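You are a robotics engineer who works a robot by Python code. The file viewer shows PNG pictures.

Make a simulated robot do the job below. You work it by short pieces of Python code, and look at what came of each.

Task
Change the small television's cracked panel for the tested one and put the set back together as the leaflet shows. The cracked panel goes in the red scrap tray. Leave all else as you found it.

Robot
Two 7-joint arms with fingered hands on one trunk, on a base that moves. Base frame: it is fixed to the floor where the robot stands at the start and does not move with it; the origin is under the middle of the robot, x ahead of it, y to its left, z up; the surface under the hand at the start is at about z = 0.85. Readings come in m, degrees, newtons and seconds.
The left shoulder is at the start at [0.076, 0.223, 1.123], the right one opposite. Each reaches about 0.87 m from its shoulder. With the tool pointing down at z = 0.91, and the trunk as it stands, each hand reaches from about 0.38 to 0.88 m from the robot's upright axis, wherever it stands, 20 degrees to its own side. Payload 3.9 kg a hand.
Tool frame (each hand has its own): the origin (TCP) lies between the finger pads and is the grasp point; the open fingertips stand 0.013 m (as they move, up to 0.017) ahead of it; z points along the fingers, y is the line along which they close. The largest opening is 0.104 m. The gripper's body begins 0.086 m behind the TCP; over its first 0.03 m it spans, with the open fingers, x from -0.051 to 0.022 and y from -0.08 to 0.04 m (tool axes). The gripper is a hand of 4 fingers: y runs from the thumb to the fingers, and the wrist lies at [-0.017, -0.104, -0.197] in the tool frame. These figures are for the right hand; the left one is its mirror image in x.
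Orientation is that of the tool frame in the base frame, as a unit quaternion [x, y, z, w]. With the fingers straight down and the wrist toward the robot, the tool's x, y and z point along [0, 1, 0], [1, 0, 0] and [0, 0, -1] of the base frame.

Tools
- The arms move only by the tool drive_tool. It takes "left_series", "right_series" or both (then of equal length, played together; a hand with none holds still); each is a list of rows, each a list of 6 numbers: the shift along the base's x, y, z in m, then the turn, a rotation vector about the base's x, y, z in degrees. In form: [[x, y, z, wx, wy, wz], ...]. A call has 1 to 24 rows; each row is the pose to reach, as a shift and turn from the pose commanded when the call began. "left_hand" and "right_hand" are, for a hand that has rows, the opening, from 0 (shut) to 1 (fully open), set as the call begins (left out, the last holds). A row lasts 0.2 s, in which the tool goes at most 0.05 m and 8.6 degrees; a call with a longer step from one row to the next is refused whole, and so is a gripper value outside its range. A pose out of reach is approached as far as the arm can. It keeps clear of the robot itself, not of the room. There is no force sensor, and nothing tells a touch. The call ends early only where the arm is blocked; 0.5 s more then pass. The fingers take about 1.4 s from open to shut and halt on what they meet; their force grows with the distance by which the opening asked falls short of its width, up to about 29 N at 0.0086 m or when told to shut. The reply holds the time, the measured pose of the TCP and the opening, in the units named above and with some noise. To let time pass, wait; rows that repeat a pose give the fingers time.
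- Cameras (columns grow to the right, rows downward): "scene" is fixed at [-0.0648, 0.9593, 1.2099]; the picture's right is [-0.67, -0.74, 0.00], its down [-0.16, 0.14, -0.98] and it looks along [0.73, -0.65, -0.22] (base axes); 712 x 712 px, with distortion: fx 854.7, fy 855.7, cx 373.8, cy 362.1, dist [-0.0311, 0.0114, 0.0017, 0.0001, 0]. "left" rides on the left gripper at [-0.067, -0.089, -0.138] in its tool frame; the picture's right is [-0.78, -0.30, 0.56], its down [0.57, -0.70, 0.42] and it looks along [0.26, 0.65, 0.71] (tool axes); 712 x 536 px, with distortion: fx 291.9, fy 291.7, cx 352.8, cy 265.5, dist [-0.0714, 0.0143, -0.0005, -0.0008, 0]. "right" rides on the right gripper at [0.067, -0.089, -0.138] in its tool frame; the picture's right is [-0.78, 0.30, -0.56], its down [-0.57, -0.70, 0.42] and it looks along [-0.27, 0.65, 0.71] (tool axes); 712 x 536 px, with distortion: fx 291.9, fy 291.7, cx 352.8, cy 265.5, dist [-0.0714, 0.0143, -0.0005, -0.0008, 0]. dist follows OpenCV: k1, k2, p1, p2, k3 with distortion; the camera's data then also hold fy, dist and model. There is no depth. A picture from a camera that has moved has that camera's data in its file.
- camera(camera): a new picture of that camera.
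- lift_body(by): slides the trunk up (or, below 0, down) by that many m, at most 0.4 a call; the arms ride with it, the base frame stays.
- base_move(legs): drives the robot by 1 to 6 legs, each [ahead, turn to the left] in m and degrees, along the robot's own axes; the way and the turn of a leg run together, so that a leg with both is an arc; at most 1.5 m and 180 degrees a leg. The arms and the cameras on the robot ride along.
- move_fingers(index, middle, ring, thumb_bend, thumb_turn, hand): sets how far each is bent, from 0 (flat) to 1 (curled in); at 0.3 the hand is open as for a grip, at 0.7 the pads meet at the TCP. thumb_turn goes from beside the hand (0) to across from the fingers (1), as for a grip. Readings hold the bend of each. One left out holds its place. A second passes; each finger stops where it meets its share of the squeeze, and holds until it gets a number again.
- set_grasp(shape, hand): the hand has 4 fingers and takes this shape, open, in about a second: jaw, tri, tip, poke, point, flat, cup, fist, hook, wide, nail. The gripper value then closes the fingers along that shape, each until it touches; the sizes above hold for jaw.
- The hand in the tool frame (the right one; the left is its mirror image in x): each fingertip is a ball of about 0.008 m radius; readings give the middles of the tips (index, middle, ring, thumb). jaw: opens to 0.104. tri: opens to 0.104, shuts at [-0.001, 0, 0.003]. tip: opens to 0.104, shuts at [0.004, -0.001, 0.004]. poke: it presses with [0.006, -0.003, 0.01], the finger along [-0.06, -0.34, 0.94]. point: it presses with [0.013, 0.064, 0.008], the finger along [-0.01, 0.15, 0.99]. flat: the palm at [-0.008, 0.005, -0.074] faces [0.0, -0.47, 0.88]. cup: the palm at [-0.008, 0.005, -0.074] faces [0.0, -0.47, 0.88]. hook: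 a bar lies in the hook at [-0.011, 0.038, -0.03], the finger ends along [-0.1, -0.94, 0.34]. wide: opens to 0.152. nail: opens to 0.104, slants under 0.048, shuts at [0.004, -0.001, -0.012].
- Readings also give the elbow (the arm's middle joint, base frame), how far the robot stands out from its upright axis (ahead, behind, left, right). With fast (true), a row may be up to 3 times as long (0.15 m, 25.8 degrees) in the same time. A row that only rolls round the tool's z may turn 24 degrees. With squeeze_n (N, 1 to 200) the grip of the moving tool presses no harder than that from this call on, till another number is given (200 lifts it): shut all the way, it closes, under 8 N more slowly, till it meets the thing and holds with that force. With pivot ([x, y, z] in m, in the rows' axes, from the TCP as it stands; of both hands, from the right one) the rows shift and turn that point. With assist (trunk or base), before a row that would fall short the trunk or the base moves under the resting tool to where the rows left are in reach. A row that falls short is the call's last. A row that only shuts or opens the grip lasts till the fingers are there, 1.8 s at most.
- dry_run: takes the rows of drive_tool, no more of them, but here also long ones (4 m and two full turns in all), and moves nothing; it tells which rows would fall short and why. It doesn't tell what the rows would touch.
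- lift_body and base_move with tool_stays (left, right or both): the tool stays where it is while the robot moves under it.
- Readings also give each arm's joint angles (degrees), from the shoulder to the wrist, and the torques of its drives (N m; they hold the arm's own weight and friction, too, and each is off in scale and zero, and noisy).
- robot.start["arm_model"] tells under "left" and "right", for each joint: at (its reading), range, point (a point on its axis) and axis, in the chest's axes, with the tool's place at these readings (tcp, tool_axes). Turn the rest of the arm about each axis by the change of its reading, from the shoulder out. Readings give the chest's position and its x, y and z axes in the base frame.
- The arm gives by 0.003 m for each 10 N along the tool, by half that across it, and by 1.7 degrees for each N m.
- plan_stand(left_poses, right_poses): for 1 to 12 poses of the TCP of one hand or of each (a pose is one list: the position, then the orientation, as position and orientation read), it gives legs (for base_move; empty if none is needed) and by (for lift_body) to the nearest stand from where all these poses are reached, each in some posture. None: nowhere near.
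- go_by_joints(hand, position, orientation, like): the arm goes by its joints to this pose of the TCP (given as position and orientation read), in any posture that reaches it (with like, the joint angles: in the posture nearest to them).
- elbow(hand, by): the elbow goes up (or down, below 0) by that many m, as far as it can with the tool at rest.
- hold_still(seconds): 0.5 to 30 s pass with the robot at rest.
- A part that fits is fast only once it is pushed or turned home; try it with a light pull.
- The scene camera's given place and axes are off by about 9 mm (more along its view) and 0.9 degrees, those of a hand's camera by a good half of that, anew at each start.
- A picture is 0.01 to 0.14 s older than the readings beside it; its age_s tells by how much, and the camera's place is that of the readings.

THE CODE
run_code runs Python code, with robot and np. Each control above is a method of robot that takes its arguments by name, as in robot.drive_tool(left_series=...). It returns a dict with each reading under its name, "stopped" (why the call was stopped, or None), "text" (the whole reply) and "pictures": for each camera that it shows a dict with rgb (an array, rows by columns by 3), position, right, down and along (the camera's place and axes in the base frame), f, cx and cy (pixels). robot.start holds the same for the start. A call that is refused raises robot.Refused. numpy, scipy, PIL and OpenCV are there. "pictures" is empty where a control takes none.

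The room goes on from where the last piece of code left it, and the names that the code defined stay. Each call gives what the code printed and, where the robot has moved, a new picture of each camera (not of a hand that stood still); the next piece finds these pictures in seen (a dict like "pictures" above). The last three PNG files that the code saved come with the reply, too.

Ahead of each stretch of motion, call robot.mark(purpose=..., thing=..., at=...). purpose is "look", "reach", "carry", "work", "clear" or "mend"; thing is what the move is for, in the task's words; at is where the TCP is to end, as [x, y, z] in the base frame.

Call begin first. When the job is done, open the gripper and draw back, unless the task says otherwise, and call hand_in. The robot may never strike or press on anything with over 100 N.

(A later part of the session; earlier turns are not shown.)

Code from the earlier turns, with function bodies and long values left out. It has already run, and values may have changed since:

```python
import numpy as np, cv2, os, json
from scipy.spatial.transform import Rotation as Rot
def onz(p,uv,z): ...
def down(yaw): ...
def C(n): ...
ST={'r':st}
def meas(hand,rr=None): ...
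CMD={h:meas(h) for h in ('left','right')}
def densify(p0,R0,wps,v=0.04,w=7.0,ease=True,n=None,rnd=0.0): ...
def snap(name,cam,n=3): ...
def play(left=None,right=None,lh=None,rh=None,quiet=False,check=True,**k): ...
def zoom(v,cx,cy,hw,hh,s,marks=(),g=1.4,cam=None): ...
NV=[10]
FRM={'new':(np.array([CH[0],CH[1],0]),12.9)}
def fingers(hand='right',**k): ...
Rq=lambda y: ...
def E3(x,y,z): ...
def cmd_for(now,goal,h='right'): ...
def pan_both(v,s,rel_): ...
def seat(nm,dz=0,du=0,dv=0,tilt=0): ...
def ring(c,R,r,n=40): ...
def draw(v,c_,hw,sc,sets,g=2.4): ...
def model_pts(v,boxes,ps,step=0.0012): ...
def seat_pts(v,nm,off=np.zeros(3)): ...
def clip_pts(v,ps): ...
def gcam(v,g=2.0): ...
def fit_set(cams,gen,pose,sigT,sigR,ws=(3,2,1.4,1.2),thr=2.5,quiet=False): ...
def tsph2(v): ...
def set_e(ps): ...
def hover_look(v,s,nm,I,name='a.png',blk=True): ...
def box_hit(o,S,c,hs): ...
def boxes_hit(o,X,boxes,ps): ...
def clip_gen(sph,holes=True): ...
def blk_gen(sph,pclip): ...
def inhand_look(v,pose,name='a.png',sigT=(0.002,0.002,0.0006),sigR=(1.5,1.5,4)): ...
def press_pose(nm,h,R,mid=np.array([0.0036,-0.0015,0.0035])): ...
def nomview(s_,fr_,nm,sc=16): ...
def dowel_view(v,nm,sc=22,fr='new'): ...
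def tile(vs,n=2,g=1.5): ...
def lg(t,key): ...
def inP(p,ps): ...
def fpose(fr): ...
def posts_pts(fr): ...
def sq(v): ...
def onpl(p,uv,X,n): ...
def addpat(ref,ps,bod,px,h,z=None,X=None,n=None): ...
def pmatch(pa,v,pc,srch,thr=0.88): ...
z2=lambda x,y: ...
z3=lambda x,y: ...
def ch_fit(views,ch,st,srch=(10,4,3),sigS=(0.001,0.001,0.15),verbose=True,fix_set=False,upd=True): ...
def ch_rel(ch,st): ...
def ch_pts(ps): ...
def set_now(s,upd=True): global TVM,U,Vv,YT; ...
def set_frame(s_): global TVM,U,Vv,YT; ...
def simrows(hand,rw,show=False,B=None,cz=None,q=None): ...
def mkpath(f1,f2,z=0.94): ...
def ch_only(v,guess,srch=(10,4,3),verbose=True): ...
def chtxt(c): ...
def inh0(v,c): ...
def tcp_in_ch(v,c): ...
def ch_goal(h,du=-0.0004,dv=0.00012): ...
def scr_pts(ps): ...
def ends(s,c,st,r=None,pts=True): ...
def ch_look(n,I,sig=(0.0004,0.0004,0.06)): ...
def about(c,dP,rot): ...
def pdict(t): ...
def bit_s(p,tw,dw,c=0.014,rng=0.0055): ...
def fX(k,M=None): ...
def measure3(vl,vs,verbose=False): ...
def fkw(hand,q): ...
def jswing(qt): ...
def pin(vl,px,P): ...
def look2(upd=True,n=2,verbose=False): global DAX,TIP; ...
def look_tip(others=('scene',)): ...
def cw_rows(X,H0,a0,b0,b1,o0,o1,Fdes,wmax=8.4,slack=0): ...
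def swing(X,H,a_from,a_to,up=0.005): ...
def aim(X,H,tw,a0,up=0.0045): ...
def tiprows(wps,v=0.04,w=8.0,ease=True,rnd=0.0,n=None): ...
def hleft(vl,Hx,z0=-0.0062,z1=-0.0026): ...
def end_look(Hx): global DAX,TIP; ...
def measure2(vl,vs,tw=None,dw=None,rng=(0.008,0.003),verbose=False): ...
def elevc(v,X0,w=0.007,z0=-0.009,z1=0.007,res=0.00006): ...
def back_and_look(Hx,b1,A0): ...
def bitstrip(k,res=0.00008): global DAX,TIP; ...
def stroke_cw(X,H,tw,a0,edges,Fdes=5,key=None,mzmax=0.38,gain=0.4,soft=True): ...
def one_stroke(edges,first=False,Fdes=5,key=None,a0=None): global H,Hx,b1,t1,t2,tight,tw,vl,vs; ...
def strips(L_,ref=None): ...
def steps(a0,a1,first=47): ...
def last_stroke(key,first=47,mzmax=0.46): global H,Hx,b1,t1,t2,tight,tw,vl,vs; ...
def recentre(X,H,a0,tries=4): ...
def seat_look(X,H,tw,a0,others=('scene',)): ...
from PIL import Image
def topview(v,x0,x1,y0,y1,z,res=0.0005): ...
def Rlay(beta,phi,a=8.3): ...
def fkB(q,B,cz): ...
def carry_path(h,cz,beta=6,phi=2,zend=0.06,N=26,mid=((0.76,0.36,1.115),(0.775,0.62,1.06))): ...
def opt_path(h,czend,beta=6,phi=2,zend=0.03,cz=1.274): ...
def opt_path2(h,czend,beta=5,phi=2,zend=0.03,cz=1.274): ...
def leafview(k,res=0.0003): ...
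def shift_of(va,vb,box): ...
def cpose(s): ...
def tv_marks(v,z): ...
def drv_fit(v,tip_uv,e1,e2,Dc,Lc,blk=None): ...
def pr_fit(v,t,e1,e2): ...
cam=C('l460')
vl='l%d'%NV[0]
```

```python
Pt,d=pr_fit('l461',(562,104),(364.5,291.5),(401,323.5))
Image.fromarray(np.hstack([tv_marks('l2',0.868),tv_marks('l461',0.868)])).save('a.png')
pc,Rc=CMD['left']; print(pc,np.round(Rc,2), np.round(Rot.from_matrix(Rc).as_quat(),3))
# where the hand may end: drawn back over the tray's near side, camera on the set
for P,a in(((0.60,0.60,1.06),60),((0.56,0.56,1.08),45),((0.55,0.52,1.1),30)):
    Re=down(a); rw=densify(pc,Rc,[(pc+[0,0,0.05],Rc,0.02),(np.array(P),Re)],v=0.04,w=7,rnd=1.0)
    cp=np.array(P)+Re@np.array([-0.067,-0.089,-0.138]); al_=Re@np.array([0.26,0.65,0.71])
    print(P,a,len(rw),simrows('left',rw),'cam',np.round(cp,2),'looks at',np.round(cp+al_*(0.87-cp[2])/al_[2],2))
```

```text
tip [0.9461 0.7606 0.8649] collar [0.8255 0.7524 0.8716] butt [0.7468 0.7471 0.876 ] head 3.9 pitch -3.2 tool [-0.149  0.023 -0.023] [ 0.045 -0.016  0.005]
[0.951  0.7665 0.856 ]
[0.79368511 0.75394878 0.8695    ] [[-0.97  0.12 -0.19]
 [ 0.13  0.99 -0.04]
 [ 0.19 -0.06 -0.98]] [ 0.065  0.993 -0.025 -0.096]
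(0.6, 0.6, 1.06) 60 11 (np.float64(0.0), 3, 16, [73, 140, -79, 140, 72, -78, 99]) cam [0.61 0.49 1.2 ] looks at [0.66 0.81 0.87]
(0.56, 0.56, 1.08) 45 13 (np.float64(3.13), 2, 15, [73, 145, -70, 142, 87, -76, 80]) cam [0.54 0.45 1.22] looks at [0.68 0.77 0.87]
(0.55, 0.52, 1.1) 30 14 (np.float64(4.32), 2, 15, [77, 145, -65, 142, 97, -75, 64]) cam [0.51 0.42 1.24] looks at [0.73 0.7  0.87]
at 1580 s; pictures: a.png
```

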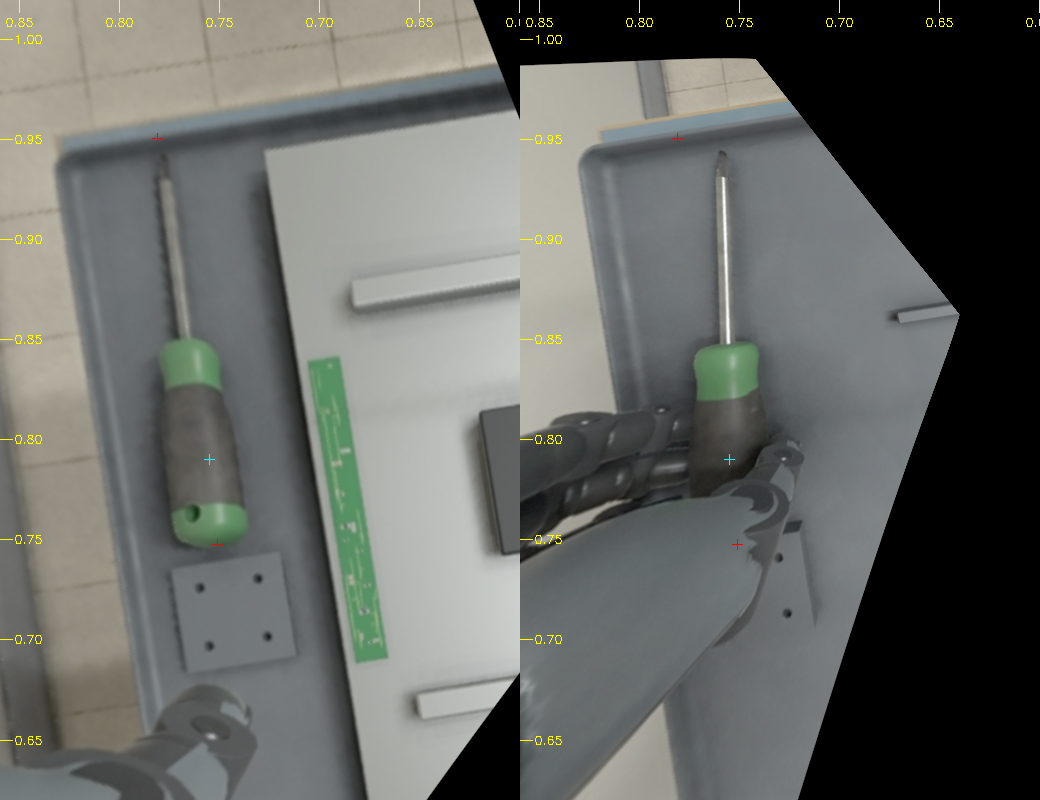

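```python
Pe=np.array([0.70,0.72,1.03]); Re=down(85)
rw=[(pc+[0,0,0.0005],Rc),(pc+[0,0,0.002],Rc),(pc+[0,0,0.007],Rc),(pc+[0,0,0.017],Rc)]
rw+=densify(pc+[0,0,0.017],Rc,[(pc+[-0.005,0,0.055],Rc,0.02),(Pe,Re)],v=0.035,w=5,rnd=1.0)
sim=simrows('left',rw); print(len(rw),sim); assert sim[0]<0.05
robot.mark(purpose='clear',thing='screwdriver',at=[float(x) for x in Pe])
play(rw,lh=0.6)
print(ST['r']['left_shape'],ST['r']['left_bend'],ST['r']['left_width'])
NV[0]+=1; vl='l%d'%NV[0]; snap(vl,'left',3); vsn='s%d'%NV[0]; snap(vsn,'scene',3); print(vl)
Image.fromarray(np.hstack([tv_marks('l2',0.868),tv_marks(vl,0.868)])).save('a.png')
```

```text
12 (np.float64(0.0), 30, 11, [67, 114, -80, 101, 71, -84, 107])
left p [0.7005 0.7231 1.0309] err mm [0.5 3.1 0.9] deg [ 0.11 -0.12 -0.16] w 0.0645 q [73.7, 114.4, -87.3, 100.8, 70.4, -84.1, 105.9] tq [7.78, 6.41, 8.83, -2.87, -1.46, -0.14, 0.11]
t 1583.7 stopped None chest [0.1178, 0.1734, 1.163]
jaw [0.46, 0.46, 0.46, 0.45, 0.99] 0.0645
l462
at 1584 s; pictures: scene, left, a.png
```

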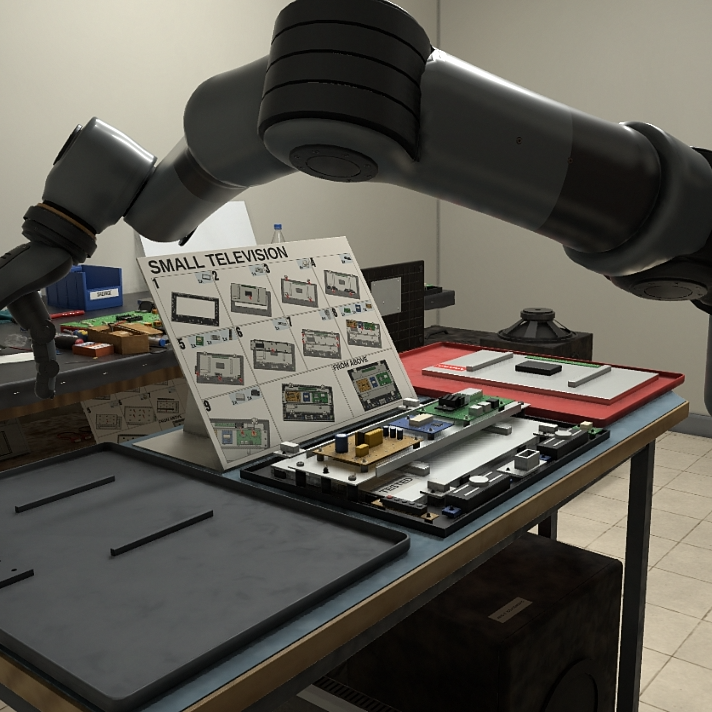

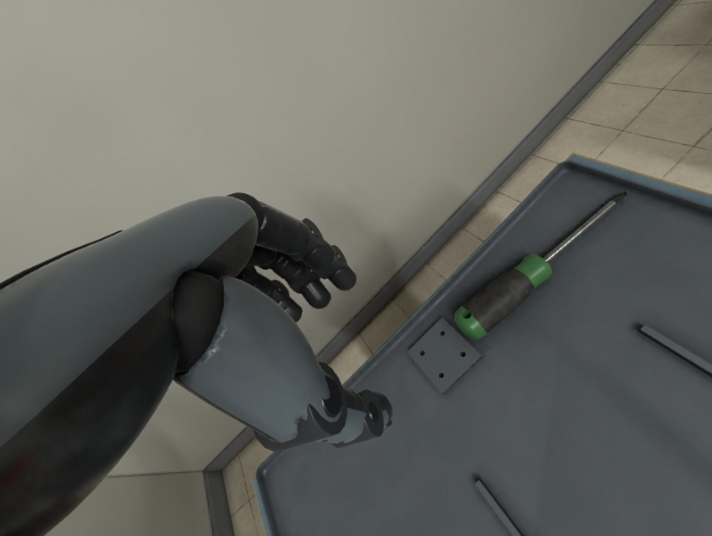

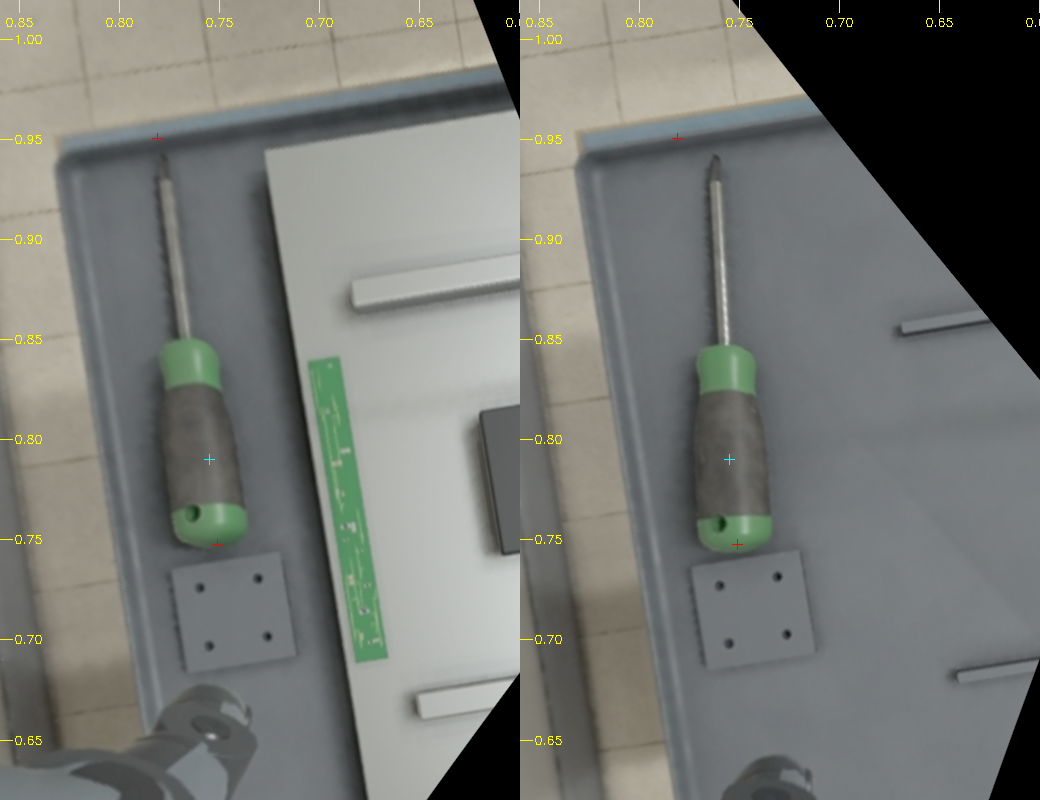

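```python
snap(vsn,'scene',6)
a=zoom('s0',425,460,195,85,4,[],g=1.5); b=zoom(vsn,425,460,195,85,4,[],g=1.5)
Image.fromarray(np.vstack([a,b])).save('a.png')
try: print(set_now(vsn,upd=False))
except Exception as e: print(e)
print(FRM['new'],FRM['old2'])
snap('r%d'%NV[0],'right',3)
c=zoom(vsn,545,380,155,60,4,[],g=1.4); d_=zoom('r%d'%NV[0],230,100,200,100,3.1,[],g=1.3)
Image.fromarray(np.vstack([c,d_[:,:c.shape[1]]])).save('b.png')
for n_,bx in {'leaflet':(190,350,280,460),'grey tray':(330,520,426,600),'red tray corner':(640,364,704,412),'bench':(70,262,134,358)}.items(): print(n_,shift_of('s0',vsn,bx))
print(ST['r']['left_width'],ST['r']['right_width'],meas('left')[0],meas('right')[0])
```

```text
set shift mm [0.66 0.59] deg 0.136
(array([0.69360577, 0.19135064, 0.        ]), np.float64(9.805032440300165))
(array([0.69305692, 0.19066015, 0.        ]), np.float64(9.669038338202585)) (array([0.69437331, 0.20155777, 0.        ]), np.float64(10.44978916050012))
leaflet [ 0. -0.]
grey tray [ 0.3  -0.31]
red tray corner [-0.03 -0.04]
bench [ 0.01 -0.  ]
0.0645 0.1348 [0.7005 0.7231 1.0309] [ 0.4402 -0.4441  0.9189]
at 1584 s; pictures: a.png, b.png
```

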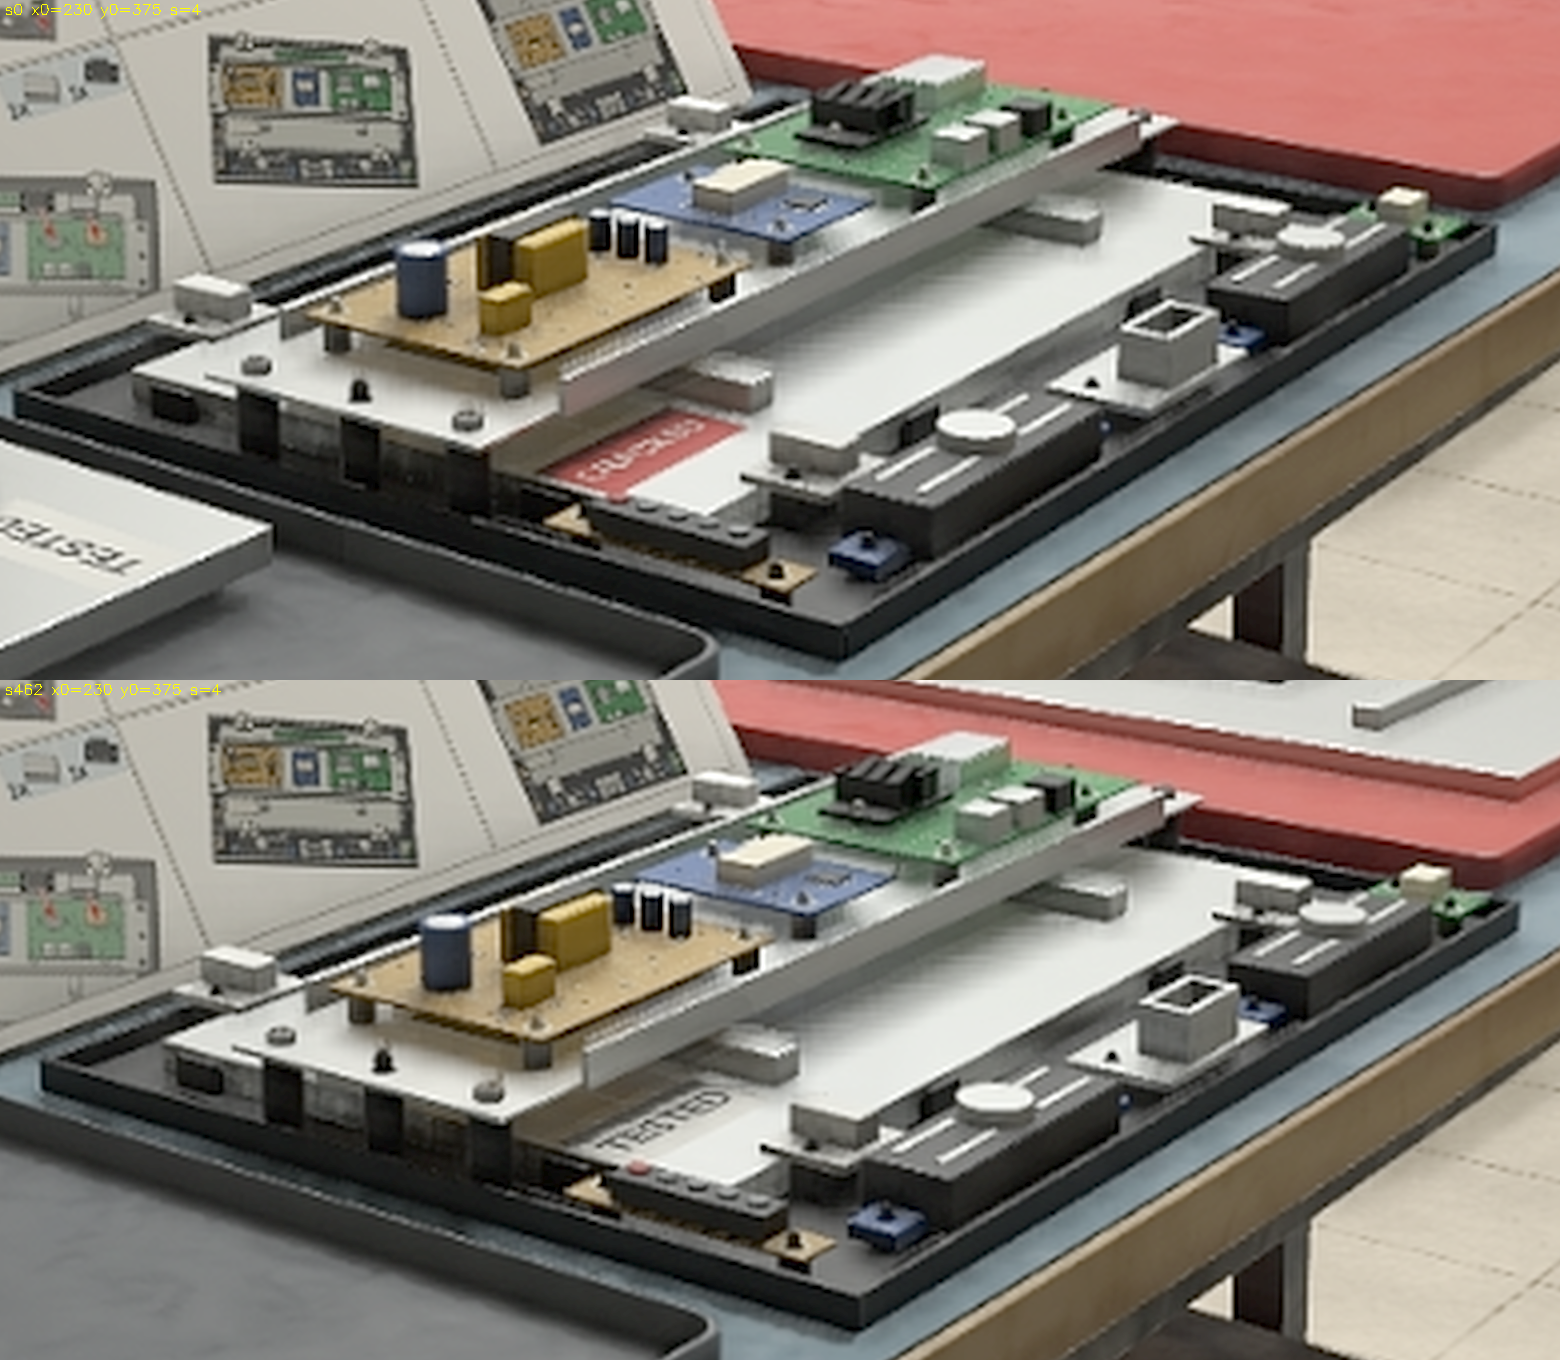

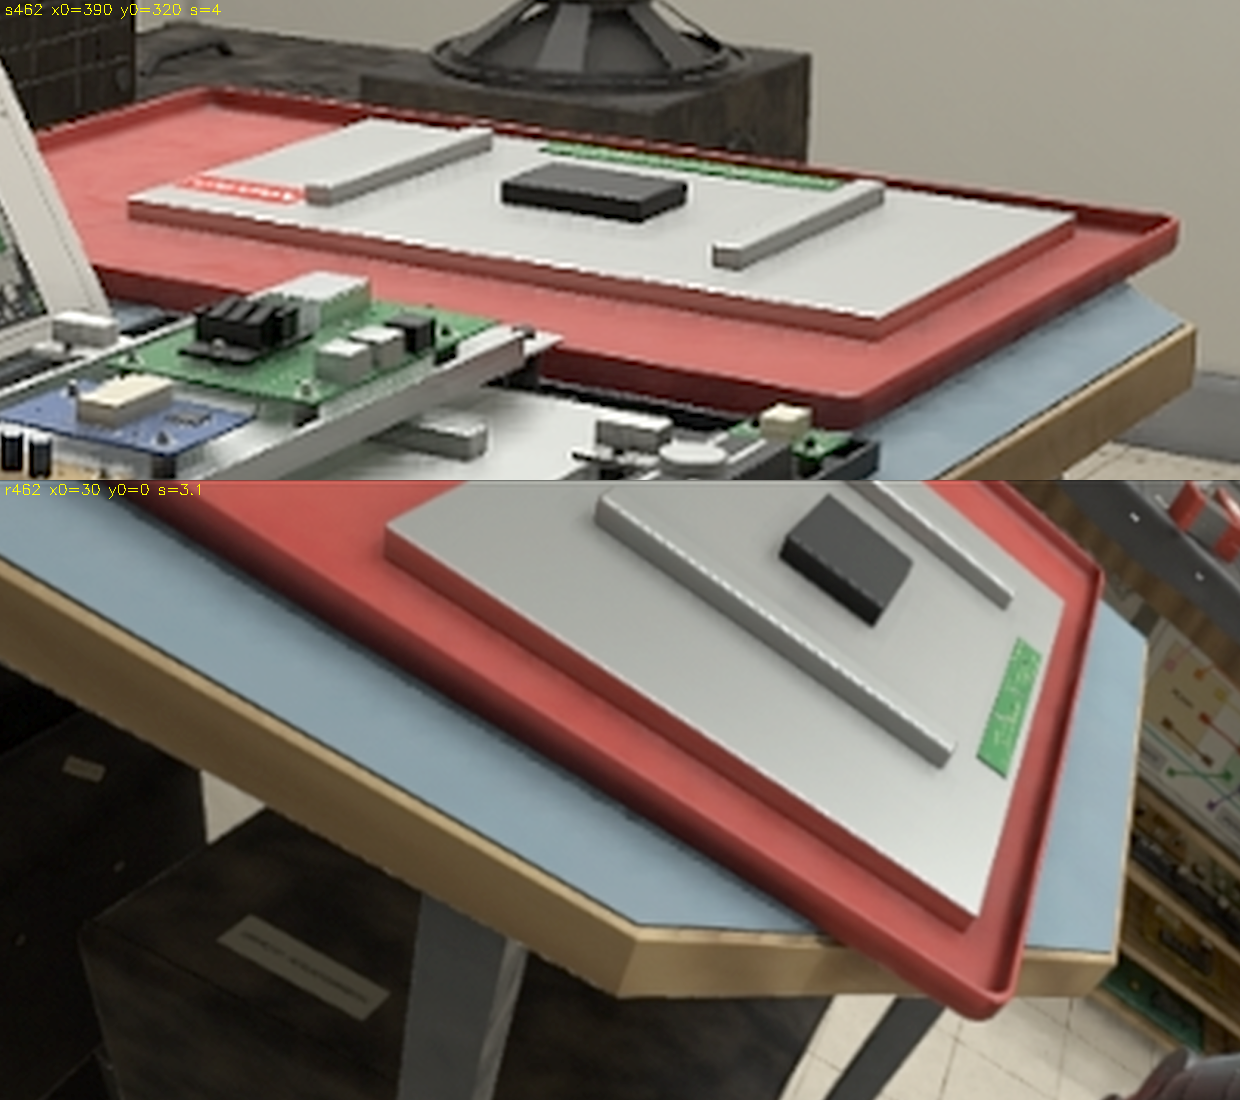

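Request:
hand_in()

```text
Handed in.
```

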